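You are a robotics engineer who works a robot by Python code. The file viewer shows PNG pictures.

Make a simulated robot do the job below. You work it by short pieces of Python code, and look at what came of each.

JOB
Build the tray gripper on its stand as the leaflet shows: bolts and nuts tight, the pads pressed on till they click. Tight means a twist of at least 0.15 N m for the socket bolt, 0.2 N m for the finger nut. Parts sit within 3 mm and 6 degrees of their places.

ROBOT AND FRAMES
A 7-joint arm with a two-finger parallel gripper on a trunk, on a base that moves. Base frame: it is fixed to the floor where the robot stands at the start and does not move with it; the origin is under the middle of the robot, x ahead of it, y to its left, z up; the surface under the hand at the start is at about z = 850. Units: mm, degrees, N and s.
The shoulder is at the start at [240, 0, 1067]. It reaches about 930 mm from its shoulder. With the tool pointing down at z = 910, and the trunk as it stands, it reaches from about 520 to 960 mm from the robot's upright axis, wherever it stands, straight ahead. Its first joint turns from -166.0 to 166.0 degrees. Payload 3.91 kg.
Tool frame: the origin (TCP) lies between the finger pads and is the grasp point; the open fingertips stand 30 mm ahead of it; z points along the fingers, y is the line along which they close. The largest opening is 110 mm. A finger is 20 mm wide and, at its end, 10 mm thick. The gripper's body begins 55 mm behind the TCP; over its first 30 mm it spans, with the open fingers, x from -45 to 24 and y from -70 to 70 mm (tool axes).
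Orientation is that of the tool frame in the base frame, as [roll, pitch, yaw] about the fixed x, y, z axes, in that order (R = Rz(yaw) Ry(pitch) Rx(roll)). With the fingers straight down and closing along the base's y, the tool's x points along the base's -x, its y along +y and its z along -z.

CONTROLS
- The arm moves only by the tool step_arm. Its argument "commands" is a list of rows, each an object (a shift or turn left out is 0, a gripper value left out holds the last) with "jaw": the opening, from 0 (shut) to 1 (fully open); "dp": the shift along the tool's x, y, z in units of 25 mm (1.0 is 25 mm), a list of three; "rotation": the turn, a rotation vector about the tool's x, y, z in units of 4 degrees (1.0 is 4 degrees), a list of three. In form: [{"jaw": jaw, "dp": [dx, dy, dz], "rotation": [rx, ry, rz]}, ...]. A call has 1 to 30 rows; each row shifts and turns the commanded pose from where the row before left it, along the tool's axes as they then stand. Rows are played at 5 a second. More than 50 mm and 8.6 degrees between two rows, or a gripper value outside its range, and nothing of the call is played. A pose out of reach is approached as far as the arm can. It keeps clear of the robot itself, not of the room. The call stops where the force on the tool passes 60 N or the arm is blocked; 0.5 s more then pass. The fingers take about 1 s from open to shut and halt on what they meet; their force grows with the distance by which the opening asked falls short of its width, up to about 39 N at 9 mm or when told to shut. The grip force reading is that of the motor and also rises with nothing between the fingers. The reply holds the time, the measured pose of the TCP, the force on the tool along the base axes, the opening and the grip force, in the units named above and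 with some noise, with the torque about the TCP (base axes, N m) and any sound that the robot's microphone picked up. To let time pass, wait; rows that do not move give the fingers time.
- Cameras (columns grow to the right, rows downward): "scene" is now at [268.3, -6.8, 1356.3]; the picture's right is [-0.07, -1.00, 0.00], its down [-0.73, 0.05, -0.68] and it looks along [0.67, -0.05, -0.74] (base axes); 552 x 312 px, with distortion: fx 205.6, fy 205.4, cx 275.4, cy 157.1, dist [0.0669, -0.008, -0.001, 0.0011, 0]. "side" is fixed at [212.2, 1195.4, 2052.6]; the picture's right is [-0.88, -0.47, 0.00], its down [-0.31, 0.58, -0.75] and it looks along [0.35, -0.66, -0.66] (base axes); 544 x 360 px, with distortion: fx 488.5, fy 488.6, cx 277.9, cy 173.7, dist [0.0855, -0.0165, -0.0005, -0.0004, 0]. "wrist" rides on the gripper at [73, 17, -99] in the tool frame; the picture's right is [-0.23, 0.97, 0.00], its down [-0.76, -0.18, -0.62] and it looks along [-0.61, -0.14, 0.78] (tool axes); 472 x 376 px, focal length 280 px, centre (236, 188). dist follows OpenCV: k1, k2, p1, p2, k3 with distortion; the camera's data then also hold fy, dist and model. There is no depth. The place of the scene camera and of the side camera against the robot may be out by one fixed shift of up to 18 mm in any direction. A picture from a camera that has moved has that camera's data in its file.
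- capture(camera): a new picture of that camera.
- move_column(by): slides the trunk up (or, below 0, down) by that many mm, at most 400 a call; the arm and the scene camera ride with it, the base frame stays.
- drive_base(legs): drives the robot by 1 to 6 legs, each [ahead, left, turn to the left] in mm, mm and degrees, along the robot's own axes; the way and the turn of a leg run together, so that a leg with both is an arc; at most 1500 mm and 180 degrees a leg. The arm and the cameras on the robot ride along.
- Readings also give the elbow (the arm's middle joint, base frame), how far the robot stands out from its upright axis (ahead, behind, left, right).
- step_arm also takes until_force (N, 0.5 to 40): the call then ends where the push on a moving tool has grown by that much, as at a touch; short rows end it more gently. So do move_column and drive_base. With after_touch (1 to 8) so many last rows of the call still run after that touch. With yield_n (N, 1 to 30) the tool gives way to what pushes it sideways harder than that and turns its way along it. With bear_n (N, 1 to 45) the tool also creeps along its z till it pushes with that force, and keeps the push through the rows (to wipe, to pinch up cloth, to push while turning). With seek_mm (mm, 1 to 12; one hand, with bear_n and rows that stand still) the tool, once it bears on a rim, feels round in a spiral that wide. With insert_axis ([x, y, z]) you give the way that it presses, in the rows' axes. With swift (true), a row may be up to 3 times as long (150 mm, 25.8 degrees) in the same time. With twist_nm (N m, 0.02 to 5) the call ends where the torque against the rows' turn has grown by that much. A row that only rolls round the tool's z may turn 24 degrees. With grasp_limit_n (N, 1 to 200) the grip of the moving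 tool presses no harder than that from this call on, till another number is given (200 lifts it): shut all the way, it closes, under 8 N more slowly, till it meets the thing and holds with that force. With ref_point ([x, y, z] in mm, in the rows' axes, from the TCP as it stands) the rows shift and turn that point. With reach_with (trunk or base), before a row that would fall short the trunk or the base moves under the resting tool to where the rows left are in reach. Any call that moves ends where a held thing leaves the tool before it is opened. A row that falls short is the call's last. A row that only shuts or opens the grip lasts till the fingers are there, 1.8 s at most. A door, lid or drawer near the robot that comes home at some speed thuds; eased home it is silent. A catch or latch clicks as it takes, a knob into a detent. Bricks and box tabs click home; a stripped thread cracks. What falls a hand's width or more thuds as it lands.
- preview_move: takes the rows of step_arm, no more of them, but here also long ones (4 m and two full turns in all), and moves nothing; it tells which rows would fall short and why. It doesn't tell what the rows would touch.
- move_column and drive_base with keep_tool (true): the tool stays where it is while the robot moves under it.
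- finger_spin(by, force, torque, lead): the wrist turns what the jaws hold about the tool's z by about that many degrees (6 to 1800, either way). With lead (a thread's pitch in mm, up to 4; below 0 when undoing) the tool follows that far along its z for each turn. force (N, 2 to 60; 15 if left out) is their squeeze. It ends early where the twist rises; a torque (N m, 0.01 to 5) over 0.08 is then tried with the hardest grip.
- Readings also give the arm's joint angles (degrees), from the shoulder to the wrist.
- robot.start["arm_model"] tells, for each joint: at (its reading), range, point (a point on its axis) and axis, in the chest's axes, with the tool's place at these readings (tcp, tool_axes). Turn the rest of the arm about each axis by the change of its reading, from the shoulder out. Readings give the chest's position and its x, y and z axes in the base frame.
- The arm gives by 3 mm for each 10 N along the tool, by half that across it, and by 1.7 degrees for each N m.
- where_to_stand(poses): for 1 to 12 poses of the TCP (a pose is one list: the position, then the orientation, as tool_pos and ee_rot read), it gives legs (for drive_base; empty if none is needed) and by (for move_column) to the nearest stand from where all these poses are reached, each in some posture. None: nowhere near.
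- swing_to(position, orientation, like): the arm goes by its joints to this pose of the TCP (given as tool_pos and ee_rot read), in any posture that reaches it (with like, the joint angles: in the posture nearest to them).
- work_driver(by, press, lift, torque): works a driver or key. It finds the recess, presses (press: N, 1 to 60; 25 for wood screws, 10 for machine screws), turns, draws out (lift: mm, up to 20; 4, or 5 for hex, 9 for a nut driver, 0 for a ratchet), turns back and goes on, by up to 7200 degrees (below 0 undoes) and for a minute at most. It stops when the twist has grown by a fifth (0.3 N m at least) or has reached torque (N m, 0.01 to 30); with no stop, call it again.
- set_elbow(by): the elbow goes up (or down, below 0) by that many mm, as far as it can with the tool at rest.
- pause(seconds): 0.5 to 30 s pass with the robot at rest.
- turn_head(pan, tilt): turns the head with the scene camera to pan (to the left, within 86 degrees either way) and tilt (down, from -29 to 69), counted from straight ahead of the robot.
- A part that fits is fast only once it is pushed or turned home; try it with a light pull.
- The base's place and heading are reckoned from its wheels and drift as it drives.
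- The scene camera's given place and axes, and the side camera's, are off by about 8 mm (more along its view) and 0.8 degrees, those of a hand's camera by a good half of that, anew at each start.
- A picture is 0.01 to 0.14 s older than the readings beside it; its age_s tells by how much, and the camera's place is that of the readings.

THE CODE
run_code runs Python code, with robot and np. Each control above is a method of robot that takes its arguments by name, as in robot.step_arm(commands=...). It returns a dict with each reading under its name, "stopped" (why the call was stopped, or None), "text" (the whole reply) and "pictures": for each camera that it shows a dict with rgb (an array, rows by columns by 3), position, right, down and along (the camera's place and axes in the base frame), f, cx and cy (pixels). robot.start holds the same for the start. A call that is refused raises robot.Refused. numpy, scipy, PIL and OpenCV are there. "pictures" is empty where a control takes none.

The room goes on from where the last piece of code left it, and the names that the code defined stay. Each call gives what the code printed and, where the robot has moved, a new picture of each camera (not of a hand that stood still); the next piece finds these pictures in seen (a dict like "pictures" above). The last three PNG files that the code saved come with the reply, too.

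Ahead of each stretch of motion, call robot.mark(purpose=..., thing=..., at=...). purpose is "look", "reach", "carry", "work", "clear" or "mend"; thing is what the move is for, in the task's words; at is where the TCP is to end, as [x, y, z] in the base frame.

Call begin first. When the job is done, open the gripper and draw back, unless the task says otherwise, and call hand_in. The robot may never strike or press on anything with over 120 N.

Request:
begin()

```text
The code runs in /workdir/runs/start0.
t: 0.0
tool_pos: [521.5, -81.5, 1164.5]
ee_rot: [-180.0, 0.0, 179.9]
contact_force: [-0.7, 1.0, -0.6]
ft_torque: [-0.02, -0.02, 0.0]
width: 110.3
grip_force: 0.1
joint angles: [80.5, 107.3, -46.3, 119.8, -49.7, 115.2, -124.4]
elbow: [321.5, -329.1, 1194.2]
trunk travel left (down, up): [-582.0, 101.0]
robot x, y, heading: [-3.6, 0.3, 0.1]
stands out: [572.0, 340.0, 340.0, 398.0]
chest position: [140.7, 0.6, 1066.7]
chest axes: [[1.0, 0.0, 0.0], [0.0, 1.0, 0.0], [0.0, 0.0, 1.0]]
head pan, tilt: [-3.9, 47.4]
at 0 s; pictures: scene, wrist, side
```

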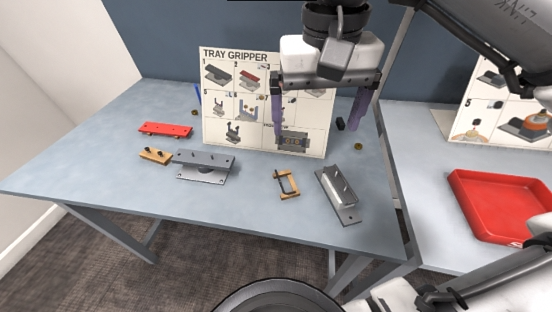

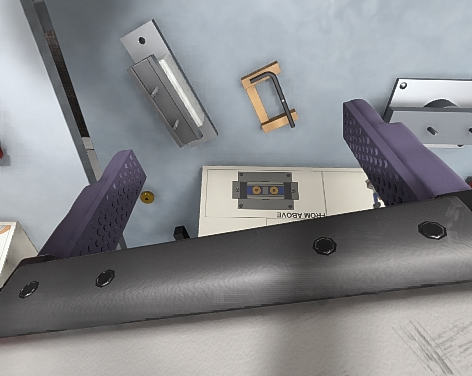

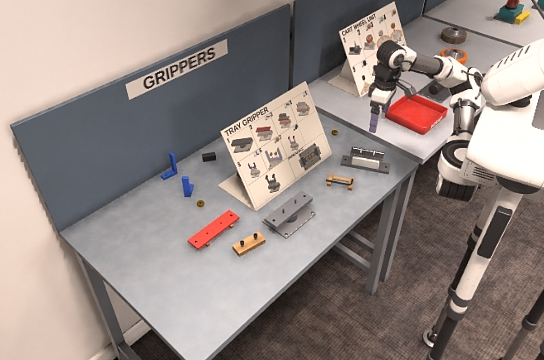

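```python
import cv2, numpy as np
from PIL import Image
print(robot.start.keys())
print(robot.start['text'])
print(robot.start['arm_model'])
P=robot.start['pictures']
for k,v in P.items():
    print(k,{a:b for a,b in v.items() if a!='rgb'}, v['rgb'].shape)
def crop(img,x0,y0,x1,y1,s,name):
    im=Image.fromarray(np.asarray(img).astype(np.uint8)).crop((x0,y0,x1,y1))
    im=im.resize((int((x1-x0)*s),int((y1-y0)*s)),Image.LANCZOS); im.save(name)
crop(P['scene']['rgb'],190,35,350,170,7,'a.png')
crop(P['side']['rgb'],210,70,340,220,7,'b.png')
crop(P['wrist']['rgb'],100,0,472,250,3,'c.png')
```

```text
dict_keys(['stopped', 'text', 't', 'tool_pos', 'ee_rot', 'contact_force', 'ft_torque', 'width', 'grip_force', 'joint angles', 'elbow', 'trunk travel left (down, up)', 'robot x, y, heading', 'stands out', 'chest position', 'chest axes', 'head pan, tilt', 'pictures', 'arm_model'])
t: 0.0
tool_pos: [521.5, -81.5, 1164.5]
ee_rot: [-180.0, 0.0, 179.9]
contact_force: [-0.7, 1.0, -0.6]
ft_torque: [-0.02, -0.02, 0.0]
width: 110.3
grip_force: 0.1
joint angles: [80.5, 107.3, -46.3, 119.8, -49.7, 115.2, -124.4]
elbow: [321.5, -329.1, 1194.2]
trunk travel left (down, up): [-582.0, 101.0]
robot x, y, heading: [-3.6, 0.3, 0.1]
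stands out: [572.0, 340.0, 340.0, 398.0]
chest position: [140.7, 0.6, 1066.7]
chest axes: [[1.0, 0.0, 0.0], [0.0, 1.0, 0.0], [0.0, 0.0, 1.0]]
head pan, tilt: [-3.9, 47.4]
{'at': [80.52, 107.31, -46.27, 119.76, -49.66, 115.16, -124.39], 'range': [[-164.0, 164.0], [-66.0, 124.0], [-147.0, 147.0], [2.0, 147.0], [-164.0, 164.0], [-115.0, 115.0], [-172.0, 172.0]], 'point': [[100.0, 0.0, 100.0], [100.0, 0.0, 0.0], [117.0, -101.7, 32.1], [180.6, -327.6, 130.4], [256.2, -264.8, 200.0], [381.4, -82.0, 304.1], [381.3, -82.0, 234.1]], 'axis': [[0.0, 0.0, -1.0], [-0.9863, -0.1648, 0.0], [0.1573, -0.9417, 0.2975], [-0.7172, 0.0982, 0.6899], [0.5113, 0.7469, 0.4252], [-0.8252, 0.5648, 0.0001], [-0.0001, 0.0001, -1.0]], 'slides': [False, False, False, False, False, False, False], 'tcp': [381.3, -82.0, 99.1], 'tool_axes': [[-1.0, -0.0001, 0.0001], [-0.0001, 1.0, 0.0001], [-0.0001, 0.0001, -1.0]]}
scene {'position': array([ 268.3,   -6.8, 1356.3]), 'right': array([-0.0687, -0.9976,  0.    ]), 'down': array([-0.7348,  0.0506, -0.6764]), 'along': array([ 0.6748, -0.0464, -0.7366]), 'f': 205.6, 'cx': 275.4, 'cy': 157.1, 'fy': 205.4, 'dist': array([ 0.0669, -0.008 , -0.001 ,  0.0011,  0.    ]), 'model': 'radial', 'age_s': 0.1} (312, 552, 3)
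wrist {'position': array([ 449.3,  -65.1, 1264.3]), 'right': array([2.270e-01, 9.739e-01, 7.000e-04]), 'down': array([ 0.7614, -0.1779,  0.6234]), 'along': array([ 0.6073, -0.1409, -0.7818]), 'f': 280.1, 'cx': 236.0, 'cy': 188.0, 'age_s': 0.095} (376, 472, 3)
side {'position': array([ 212.2, 1195.4, 2052.6]), 'right': array([-0.8807, -0.4736,  0.    ]), 'down': array([-0.3141,  0.5842, -0.7484]), 'along': array([ 0.3544, -0.6591, -0.6633]), 'f': 488.5, 'cx': 277.9, 'cy': 173.7, 'fy': 488.6, 'dist': array([ 0.0855, -0.0165, -0.0005, -0.0004,  0.    ]), 'model': 'radial', 'age_s': 0.103} (360, 544, 3)
at 0 s; pictures: a.png, b.png, c.png
```

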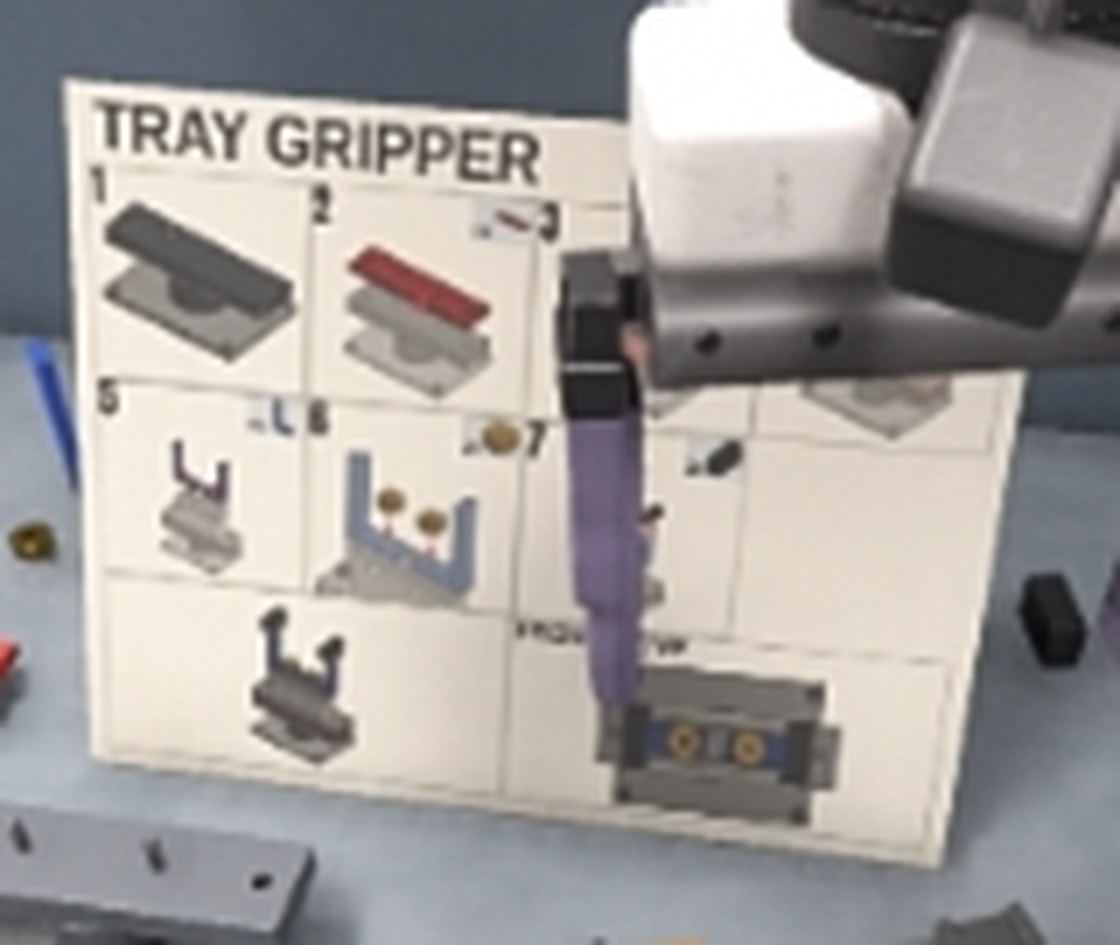

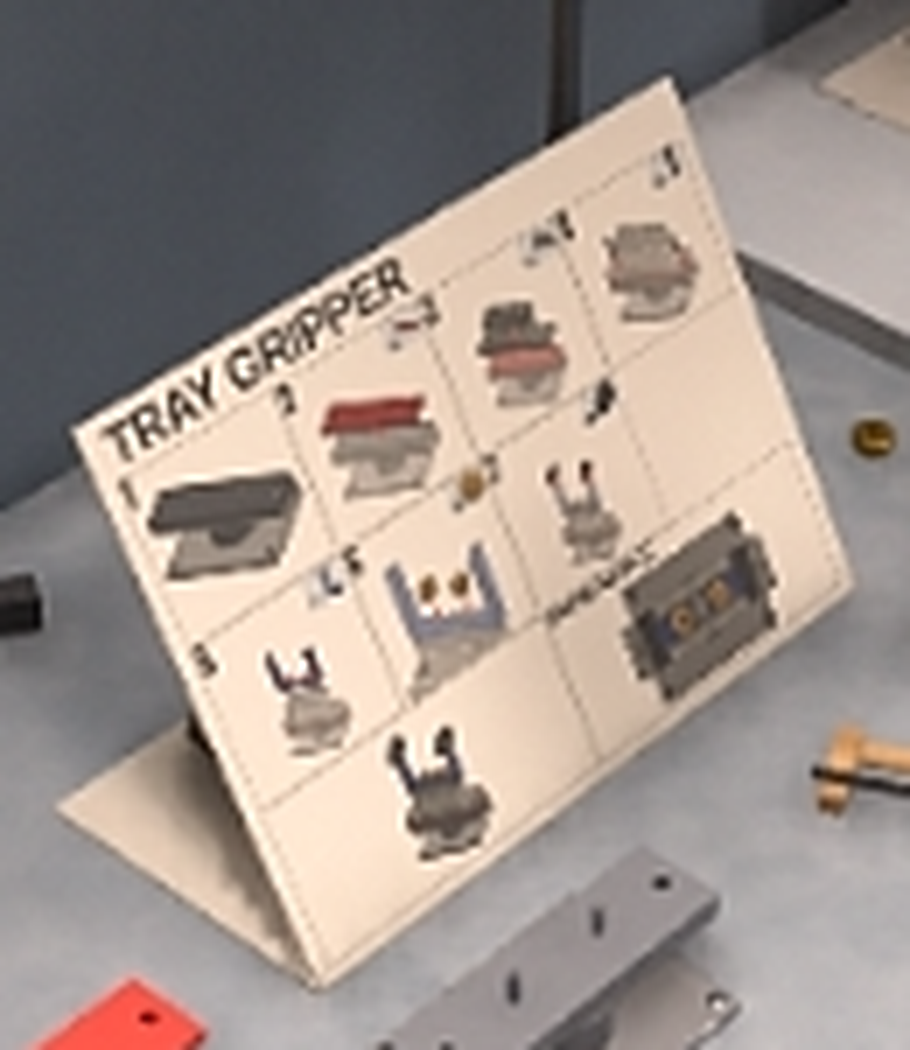

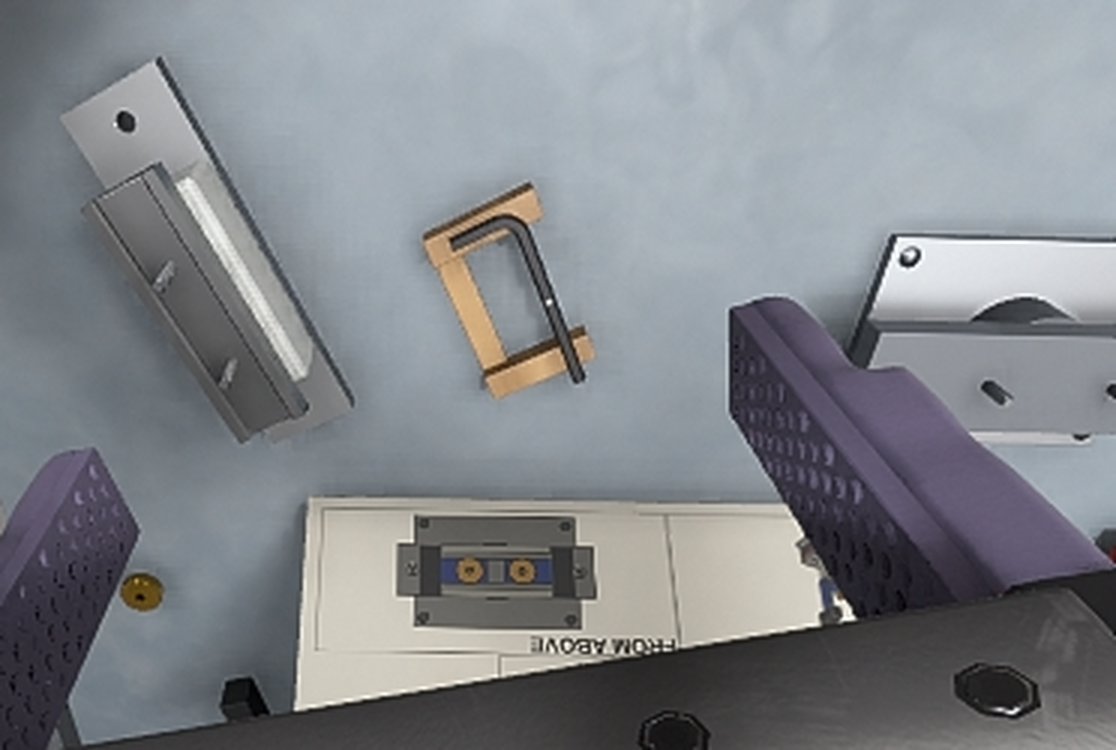

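```python
from scipy.spatial.transform import Rotation as Rot
def cap(cam,n=1):
    ims=[];
    for i in range(n):
        r=robot.capture(camera=cam); p=r['pictures'][cam]; ims.append(p['rgb'].astype(float))
    p=dict(p); p['rgb']=np.clip(np.mean(ims,0),0,255).round().astype(np.uint8); return p
def Kd(p):
    K=np.array([[p['f'],0,p['cx']],[0,p.get('fy',p['f']),p['cy']],[0,0,1.]]); d=np.array(p.get('dist',np.zeros(5)),float); return K,d
def Rc(p): return np.array([p['right'],p['down'],p['along']],float)
def ray(p,u,v):
    K,d=Kd(p); x=cv2.undistortPoints(np.array([[[u,v]]],float),K,d)[0,0]
    r=Rc(p).T@np.array([x[0],x[1],1]); return np.array(p['position'],float), r/np.linalg.norm(r)
def onz(p,u,v,z):
    o,r=ray(p,u,v); return o+r*(z-o[2])/r[2]
def proj(p,X):
    X=np.atleast_2d(np.array(X,float)); K,d=Kd(p); c=(X-p['position'])@Rc(p).T
    return cv2.projectPoints(c,np.zeros(3),np.zeros(3),K,d)[0][:,0]
def tri(*obs):
    A=np.zeros((3,3));b=np.zeros(3);rs=[]
    for p,u,v in obs:
        o,r=ray(p,u,v);M=np.eye(3)-np.outer(r,r);A+=M;b+=M@o;rs.append((o,M))
    X=np.linalg.solve(A,b); return X,[round(float(np.linalg.norm(M@(X-o))),1) for o,M in rs]
def zoom(p,x0,y0,x1,y1,s,name,step=10,gam=1.0):
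    img=p['rgb'] if isinstance(p,dict) else p
    M=np.array([[s,0,-(x0-0.5)*s-0.5],[0,s,-(y0-0.5)*s-0.5]],float)
    im=cv2.warpAffine(img,M,(int((x1-x0)*s),int((y1-y0)*s)),flags=cv2.INTER_CUBIC)
    if gam!=1: im=(255*(im/255.)**gam).astype(np.uint8)
    im=np.ascontiguousarray(im)
    for x in range(int(np.ceil(x0/step)*step),x1,step):
        X=int((x-x0+0.5)*s); cv2.line(im,(X,0),(X,8),(255,255,0),1); cv2.putText(im,str(x),(X-12,20),0,0.38,(255,255,0),1)
        for y in range(int(np.ceil(y0/step)*step),y1,step):
            Y=int((y-y0+0.5)*s); cv2.circle(im,(X,Y),1,(0,255,0),-1)
    for y in range(int(np.ceil(y0/step)*step),y1,step):
        Y=int((y-y0+0.5)*s); cv2.line(im,(0,Y),(8,Y),(255,255,0),1); cv2.putText(im,str(y),(10,Y+4),0,0.38,(255,255,0),1)
    Image.fromarray(im).save(name)
S0=cap('scene',8); D0=cap('side',8); W0=cap('wrist',8)
zoom(S0,130,75,250,195,9,'a.png')
zoom(D0,150,140,330,265,7,'b.png')
zoom(S0,260,105,380,235,8,'c.png')
```

```text
at 0 s; pictures: a.png, b.png, c.png
```

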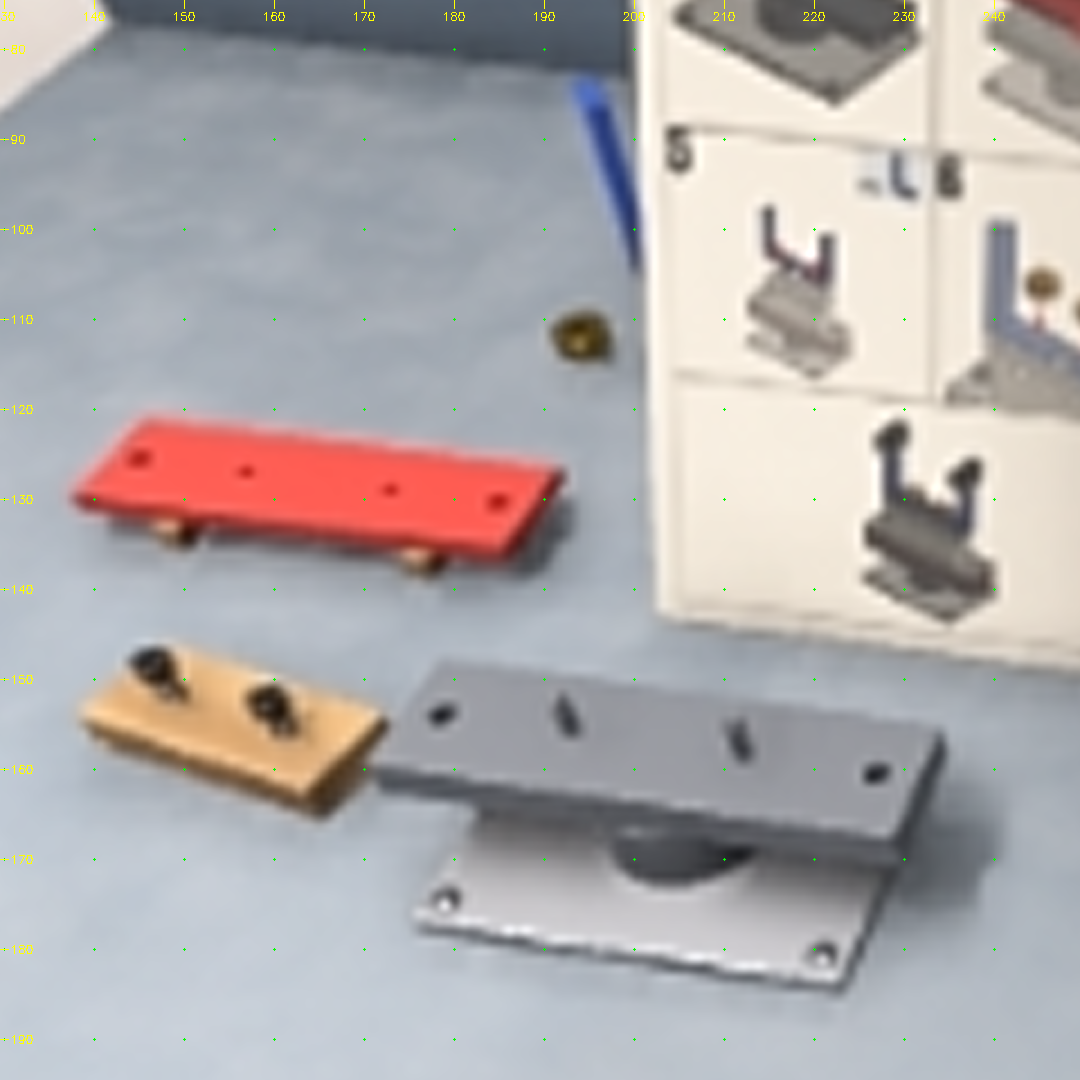

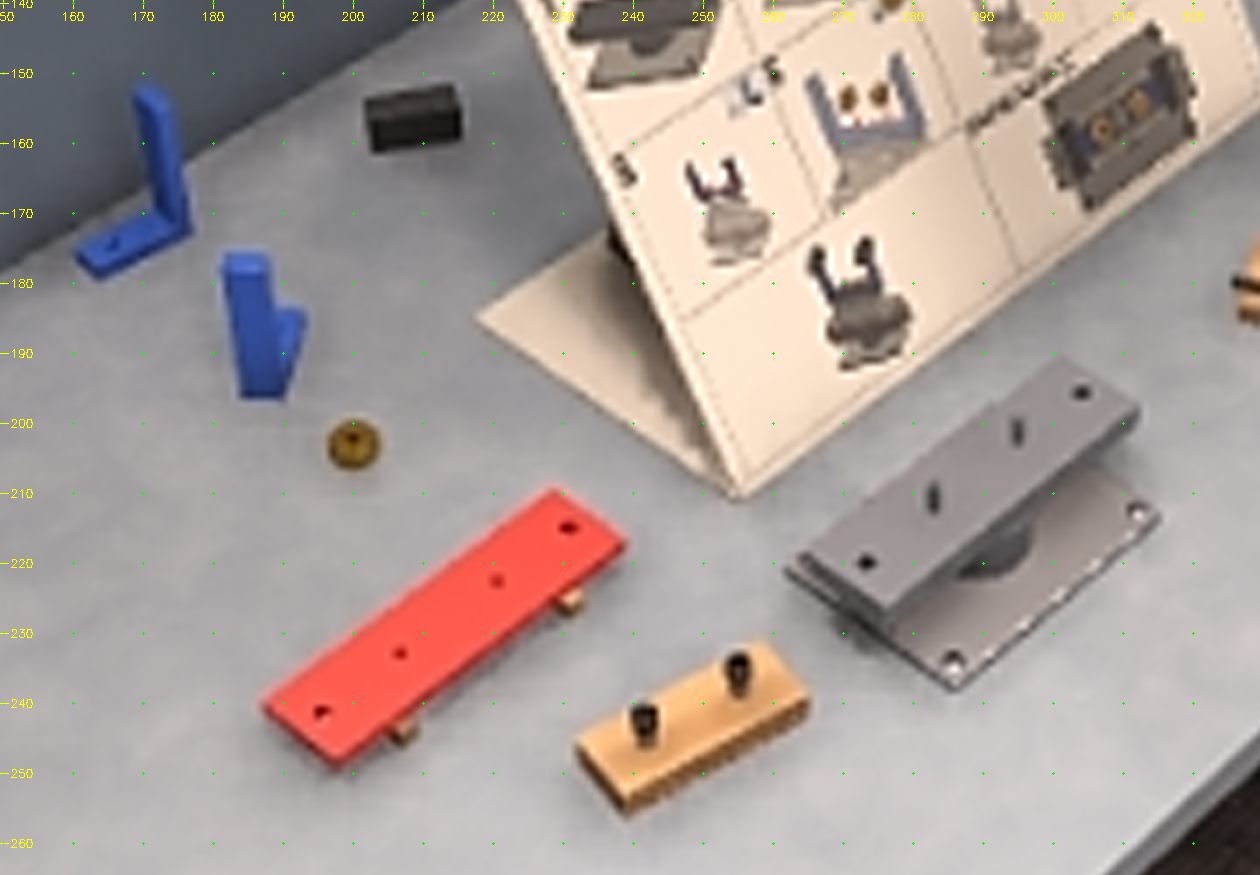

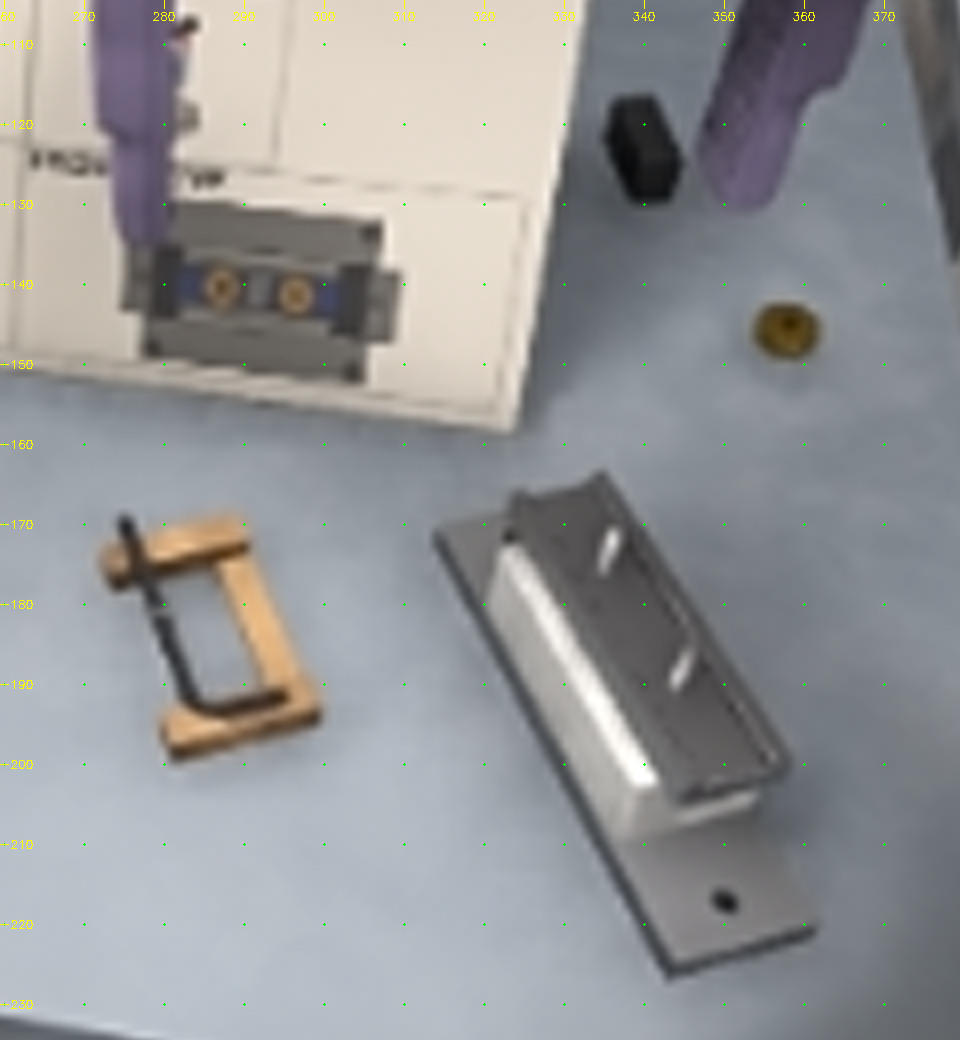

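```python
zoom(D0,310,115,400,205,11,'a.png')
zoom(W0,110,10,310,160,6,'b.png')
zoom(W0,130,155,330,245,6,'c.png')
```

```text
at 0 s; pictures: a.png, b.png, c.png
```

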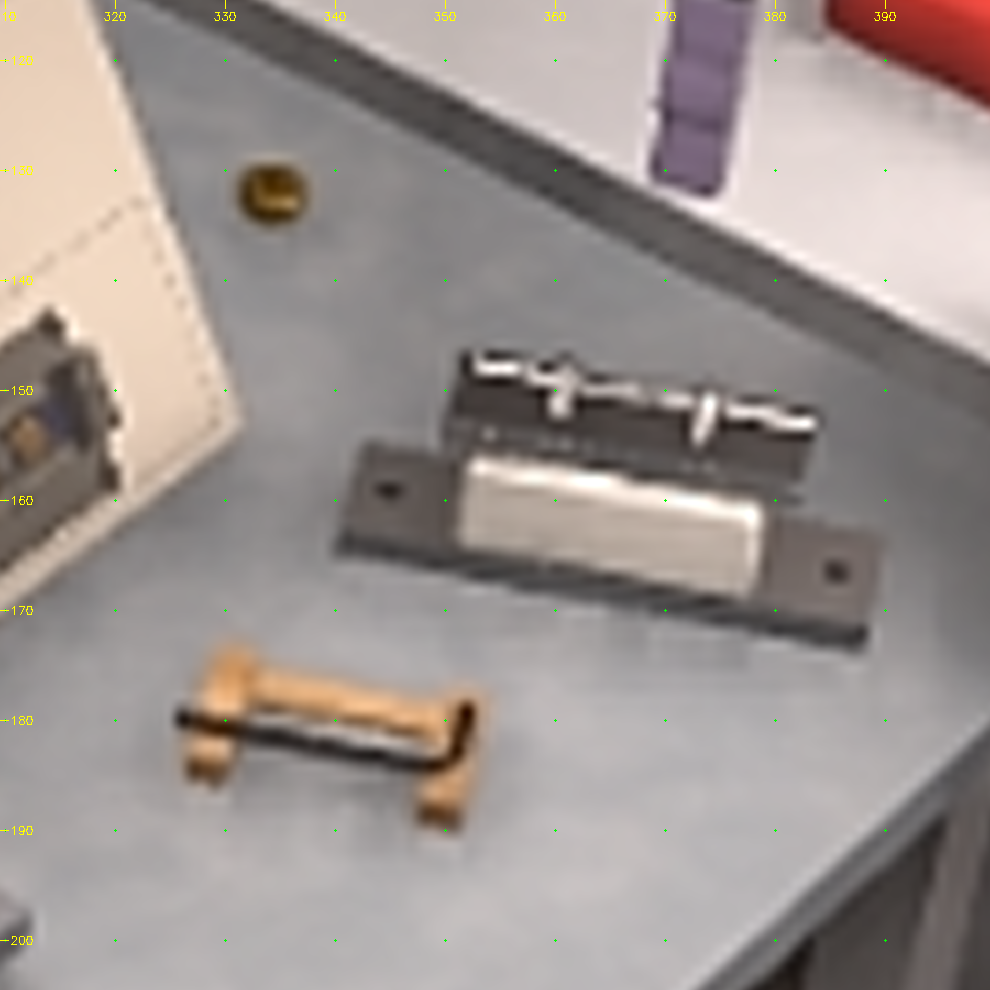

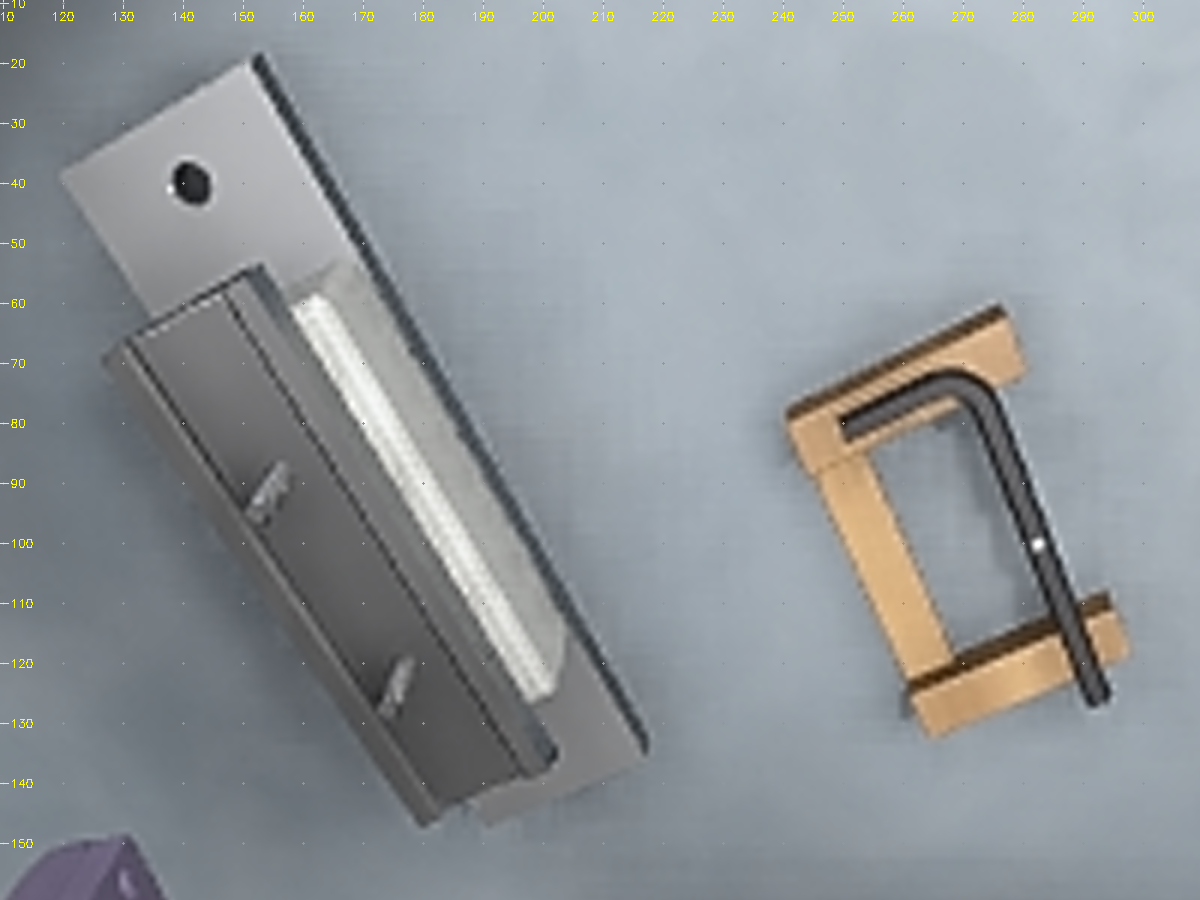

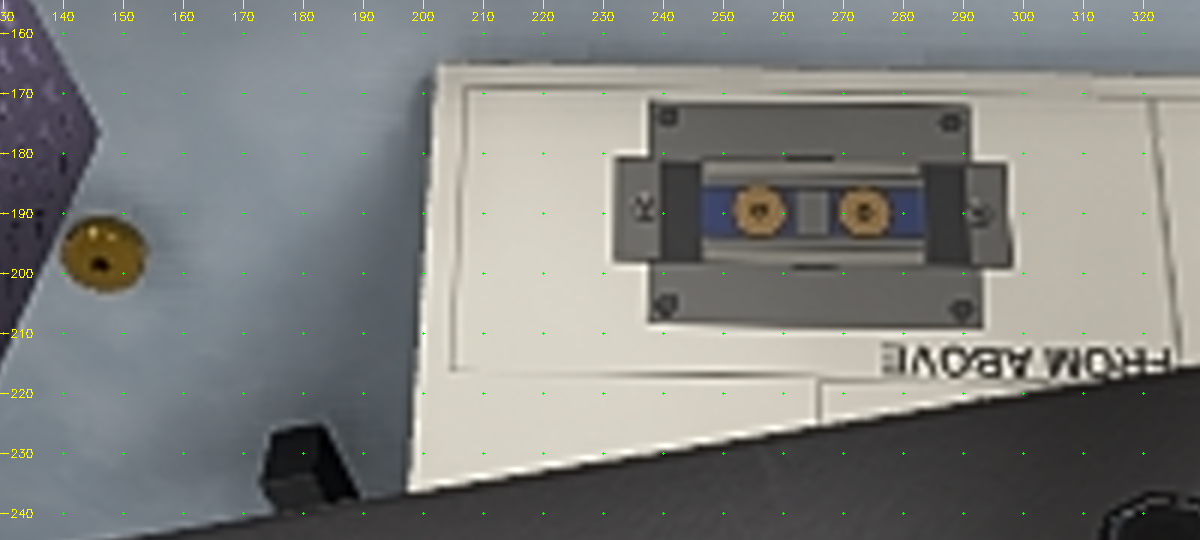

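```python
def rect(p,pts,W,H,name):
    M=cv2.getPerspectiveTransform(np.float32(pts),np.float32([[0,0],[W,0],[W,H],[0,H]]))
    im=cv2.warpPerspective(p['rgb'],M,(W,H),flags=cv2.INTER_LANCZOS4); Image.fromarray(im).save(name)
rect(D0,[[220,131],[305.5,80.5],[332,153.5],[255.3,211]],1300,1000,'a.png')
rect(S0,[[198.6,45.6],[341,54.5],[324,158.7],[202.3,143]],1300,1000,'b.png')
zoom(W0,370,65,472,160,10,'c.png')
```

```text
at 0 s; pictures: a.png, b.png, c.png
```

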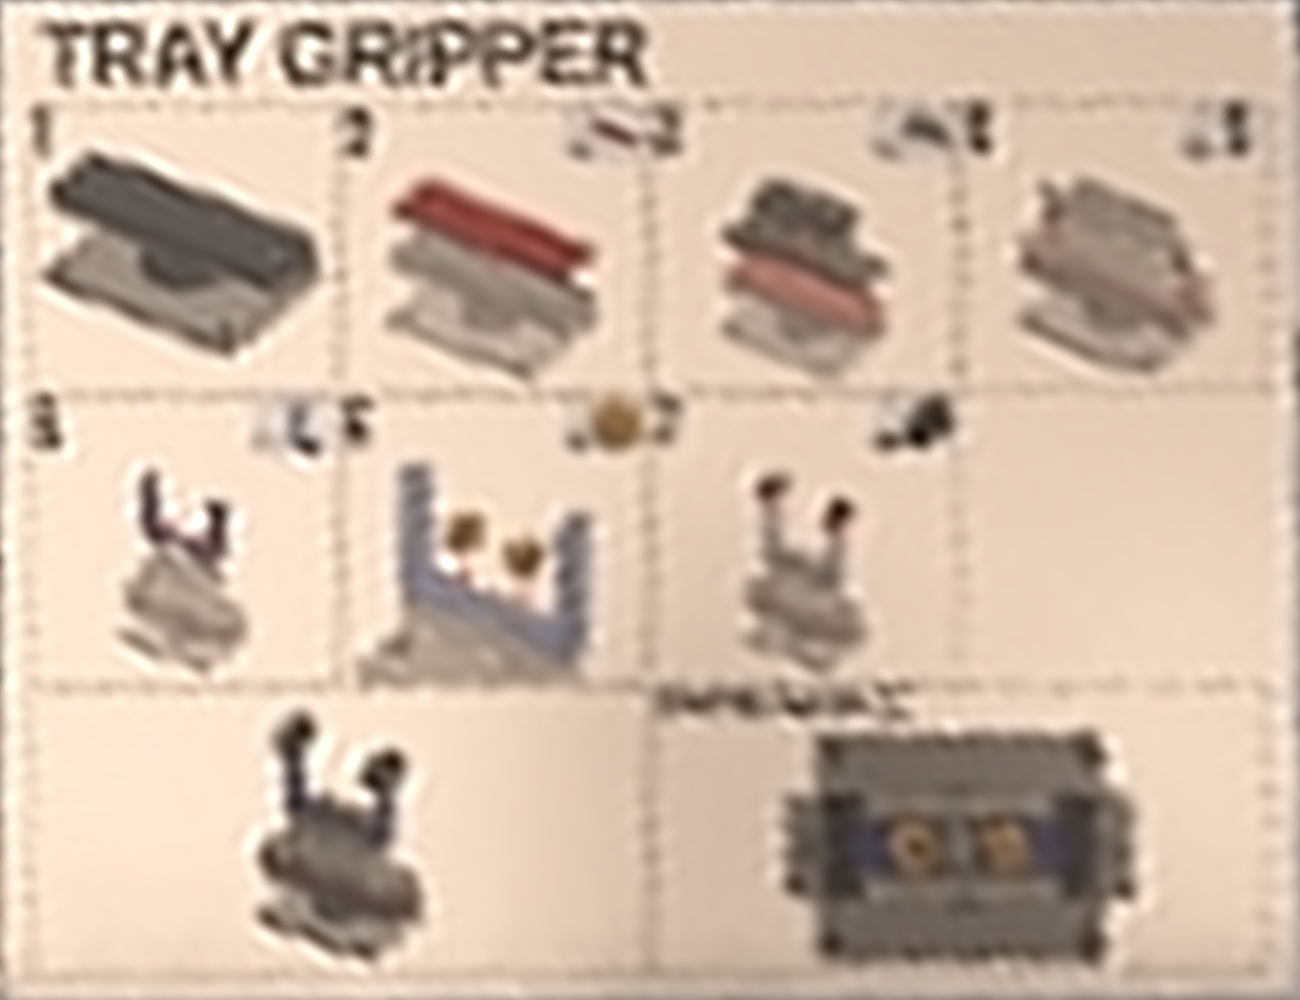

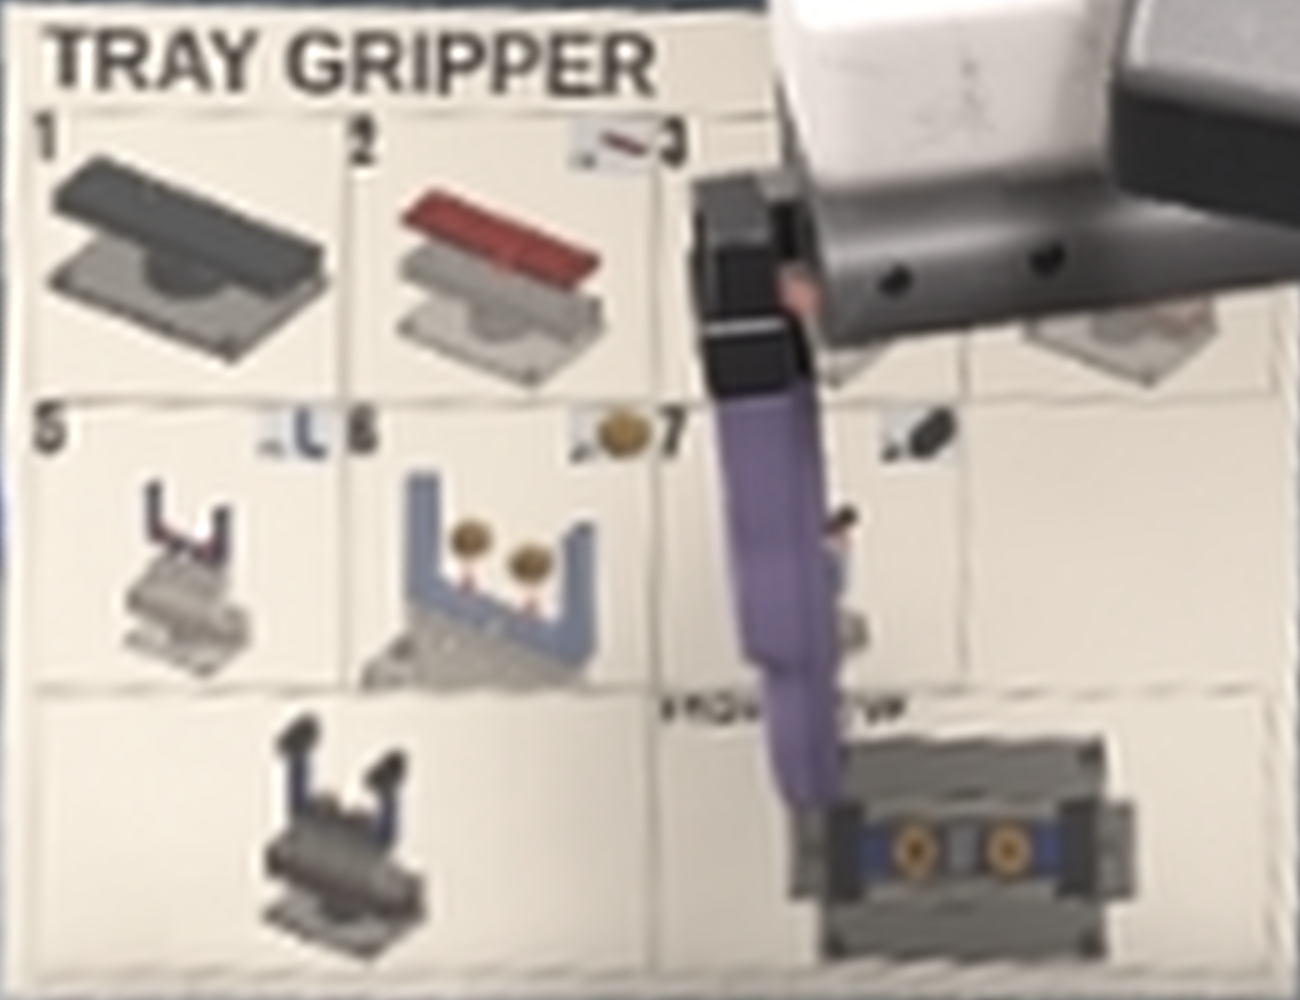

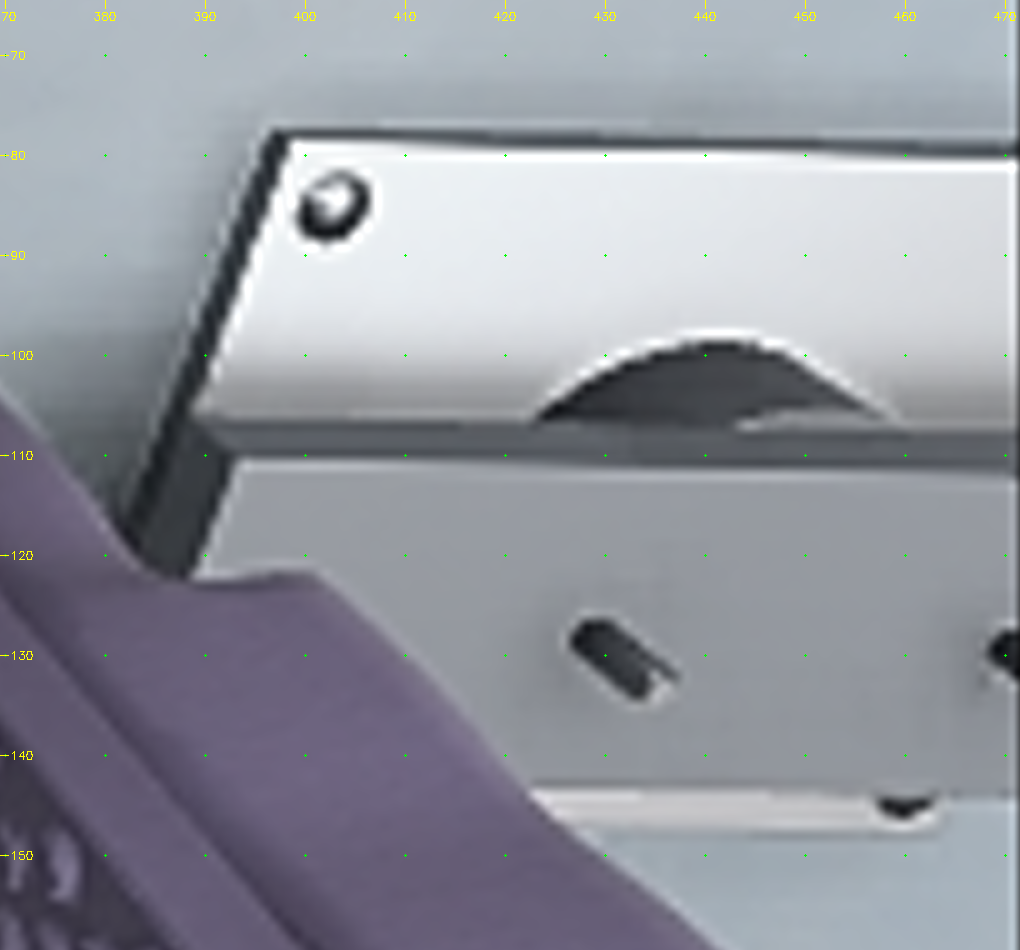

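```python
np.set_printoptions(precision=1,suppress=True,linewidth=150)
F={
'st_holeL':dict(S=(178.6,153.9),D=(273.4,219.9)),
'st_holeR':dict(S=(226.8,160.4),D=(304.1,195.6)),
'pinLb':dict(S=(193.2,155.8),D=(283,212.5)),
'pinLt':dict(S=(192,152.2),D=(282.9,208.8)),
'pinRb':dict(S=(212.3,158.4),D=(295,202.8),W=(428.8,128.3)),
'pinRt':dict(S=(211.2,154.8),D=(295,199.3),W=(435,133)),
'st_cNR':dict(S=(228.8,167.6),D=(312.2,197.8),W=(393,110.3)),
'st_scrNR':dict(S=(220.8,180.4),D=(312.2,212.5),W=(402.9,85.1)),
'st_scrNL':dict(S=(179.1,174.5),D=(285.8,234.3)),
'b_holeN':dict(S=(350.1,217.2),D=(385.6,166.4),W=(141.4,39.9)),
'b_holeF':dict(S=(323.3,171.4),D=(344.9,159.0)),
'b_studNb':dict(S=(344,190),D=(373.3,154.3),W=(156.3,87.8)),
'b_studFb':dict(S=(335.2,175.8),D=(360.4,152),W=(177.2,120.3)),
'b_studNt':dict(S=(345.6,186),D=(374,150.8),W=(152,95.3)),
'b_studFt':dict(S=(336.4,171),D=(361,148.3),W=(174,127.4)),
'nutR':dict(S=(358.2,144.8),D=(334.3,131.2),W=(146.2,198.5)),
'nutL':dict(S=(193.8,111),D=(200,202.2)),
'keyL':dict(S=(275.2,169.5),D=(326,179.7),W=(292.6,126.3)),
'keyS':dict(S=(295,191.4),D=(352,178.6),W=(250.3,81)),
'lfRB':dict(S=(323.6,158.6),D=(331.7,153),W=(202.5,165.2)),
'lfLB':dict(S=(202.5,143.2),D=(255.3,210.7)),
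'lfLT':dict(S=(198.8,46),D=(220,131)),
'red1':dict(S=(145,125.4),D=(195.5,241.3)),
'red2':dict(S=(156.9,126.9),D=(206.8,232.8)),
'red3':dict(S=(172.9,128.9),D=(220.6,222.6)),
'red4':dict(S=(185,130.3),D=(230.8,214.9)),
'bolt1':dict(S=(146.3,148.2),D=(241.6,241.4)),
'bolt2':dict(S=(159.3,152.4),D=(255.1,234.3)),
'fin1top':dict(S=(194.8,84.7),D=(184.7,177)),
}
C0=dict(S=S0,D=D0,W=W0)
for k,o in F.items():
    print(k,*tri(*[(C0[c],)+uv for c,uv in o.items()]))
from scipy.optimize import least_squares
def adj(p,d):
    q=dict(p); R=Rot.from_rotvec(np.radians(d[3:])).as_matrix()
    q['position']=p['position']+d[:3]
    for a in('right','down','along'): q[a]=R@p[a]
    return q
keys=list(F)
X0=np.array([tri(*[(C0[c],)+uv for c,uv in F[k].items()])[0] for k in keys])
def res(x):
    cs={c:adj(C0[c],x[6*i:6*i+6]) for i,c in enumerate('SDW')}
    X=x[18:].reshape(-1,3); r=[]
    for k,Xk in zip(keys,X):
        for c,uv in F[k].items(): r+=list((proj(cs[c],Xk)[0]-uv)/0.4)
    r+=list(x[:18]/np.array([6,6,6,.5,.5,.5]*2+[2.5,2.5,2.5,.3,.3,.3]))
    return r
sol=least_squares(res,np.r_[np.zeros(18),X0.ravel()])
print(np.round(sol.x[:18],2).tolist(),sol.cost)
for k,X in zip(keys,sol.x[18:].reshape(-1,3)): print(k,X)
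```

```text
st_holeL [729.7 256.6 897.6] [6.0, 6.0]
st_holeR [692.6 108.8 897.2] [5.6, 5.6]
pinLb [718.9 211.8 896.7] [5.5, 5.5]
pinLt [719.7 210.9 912.1] [5.9, 5.9]
pinRb [697.5 157.2 900.3] [5.0, 10.1, 9.2]
pinRt [697.6 157.1 915.9] [5.1, 10.7, 9.8]
st_cNR [658.8 105.6 898.2] [4.6, 9.6, 9.1]
st_scrNR [643.  133.5 860.6] [4.4, 10.0, 9.1]
st_scrNL [683.1 258.1 855.3] [6.0, 6.0]
b_holeN [ 501.9 -205.   867.6] [6.9, 10.9, 8.7]
b_holeF [ 662.2 -184.7  855.6] [4.6, 4.6]
b_studNb [ 553.1 -196.1  910.6] [5.4, 10.7, 9.9]
b_studFb [ 601.2 -187.6  907.9] [5.1, 10.0, 9.7]
b_studNt [ 555.2 -198.7  925.1] [4.1, 9.0, 8.1]
b_studFt [ 602.5 -188.6  925.4] [3.9, 8.6, 8.9]
nutR [ 763.6 -323.1  855.9] [3.7, 9.0, 11.1]
nutL [1007.8  274.7  861.4] [6.4, 6.4]
keyL [666.6 -29.1 868.7] [4.9, 9.6, 9.0]
keyS [584.7 -78.8 869.6] [5.3, 11.2, 9.3]
lfRB [ 715.2 -192.8  852.7] [4.5, 11.1, 10.3]
lfLB [824.  212.6 852.1] [7.2, 7.2]
lfLT [ 968.5  177.1 1115.7] [4.8, 4.8]
red1 [915.  428.6 867.7] [6.4, 6.4]
red2 [903.3 383.4 868.5] [6.6, 6.6]
red3 [889.8 324.7 867.2] [6.3, 6.3]
red4 [879.1 279.8 867.4] [6.3, 6.3]
bolt1 [778.5 371.8 882.7] [7.4, 7.4]
bolt2 [756.8 326.3 882.3] [7.1, 7.1]
fin1top [1071.8  259.8  939.4] [5.4, 5.4]
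[-2.02, 2.65, -2.92, 0.49, -0.03, 0.06, -2.58, -0.23, -0.78, 0.08, 0.6, -0.03, 0.8, -0.42, 0.64, -0.15, -0.08, -0.14] 11.706979386604605
st_holeL [716.3 261.4 900.5]
st_holeR [678.6 115.1 900.9]
pinLb [705.3 217.  899.8]
pinLt [706.2 216.  915. ]
pinRb [690.8 159.1 900. ]
pinRt [690.3 159.1 915.7]
st_cNR [652.3 107.8 897.6]
st_scrNR [636.9 135.6 859.4]
st_scrNL [670.  263.1 858.8]
b_holeN [ 496.6 -202.8  863.6]
b_holeF [ 645.  -170.4  864.3]
b_studNb [ 545.9 -191.9  910.7]
b_studFb [ 593.7 -182.5  909.2]
b_studNt [ 549.2 -195.3  924.5]
b_studFt [ 595.  -183.9  927.1]
nutR [ 748.6 -311.   864.1]
nutL [990.4 280.2 864.5]
keyL [659.6 -26.1 869. ]
keyS [578.3 -75.9 868.3]
lfRB [ 705.  -186.6  856.3]
lfLB [808.7 218.4 855.8]
lfLT [ 953.2  181.5 1114.9]
red1 [899.7 432.6 870.8]
red2 [888.  387.7 871.6]
red3 [874.4 329.4 870.4]
red4 [863.6 284.9 870.6]
bolt1 [764.9 375.9 885.8]
bolt2 [743.3 330.7 885.3]
fin1top [1054.1  265.1  941.2]
at 0 s; pictures: none, as the robot has not moved
```

```python
Sa,Da,Wa=[adj(C0[c],sol.x[6*i:6*i+6]) for i,c in enumerate('SDW')]
for n,uv in dict(FL=(0,190),FM=(260,231.5),FR=(404,257),BL=(143,79),BR=(376,99)).items(): print('S',n,onz(Sa,*uv,853))
for n,uv in dict(FR=(417,162),FM=(320,255),BL=(60,231),BM=(185,156),f2toe=(162.5,178),f2heel=(176,173),f1heel=(187,196.5),f1toe=(190,186),padA=(203,161.5),padB=(215.5,159.5),lfback=(217.5,185)).items(): print('D',n,onz(Da,*uv,853))
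print('padR',onz(Sa,340,124,862))
print('legs',onz(Da,378,292,0),onz(Sa,155,262,0),onz(Da,135,352,0))
zoom(D0,272,0,544,360,3.5,'a.png',step=20)
zoom(S0,0,0,552,312,2.5,'b.png',step=20)
```

```text
S FL [659.1 725.2 853. ]
S FM [479.   23.9 853. ]
S FR [ 402.9 -294.4  853. ]
S BL [1290.4  579.6  853. ]
S BR [1030.8 -485.4  853. ]
D FR [ 404.9 -296.8  853. ]
D FM [540.2 282.5 853. ]
D BL [1311.5  588.4  853. ]
D BM [1190.2   94.8  853. ]
D f2toe [1186.8  234.5  853. ]
D f2heel [1161.   189.4  853. ]
D f1heel [1053.3  269.9  853. ]
D f1toe [1075.6  221.6  853. ]
D padA [1112.2   88.6  853. ]
D padB [1077.7   56.2  853. ]
D lfback [993.1 170.5 853. ]
padR [ 866.5 -283.4  862. ]
legs [ 429.9 -295.7    0. ] [710.6 699.1   0. ] [1271.1  511.6    0. ]
at 0 s; pictures: a.png, b.png
```

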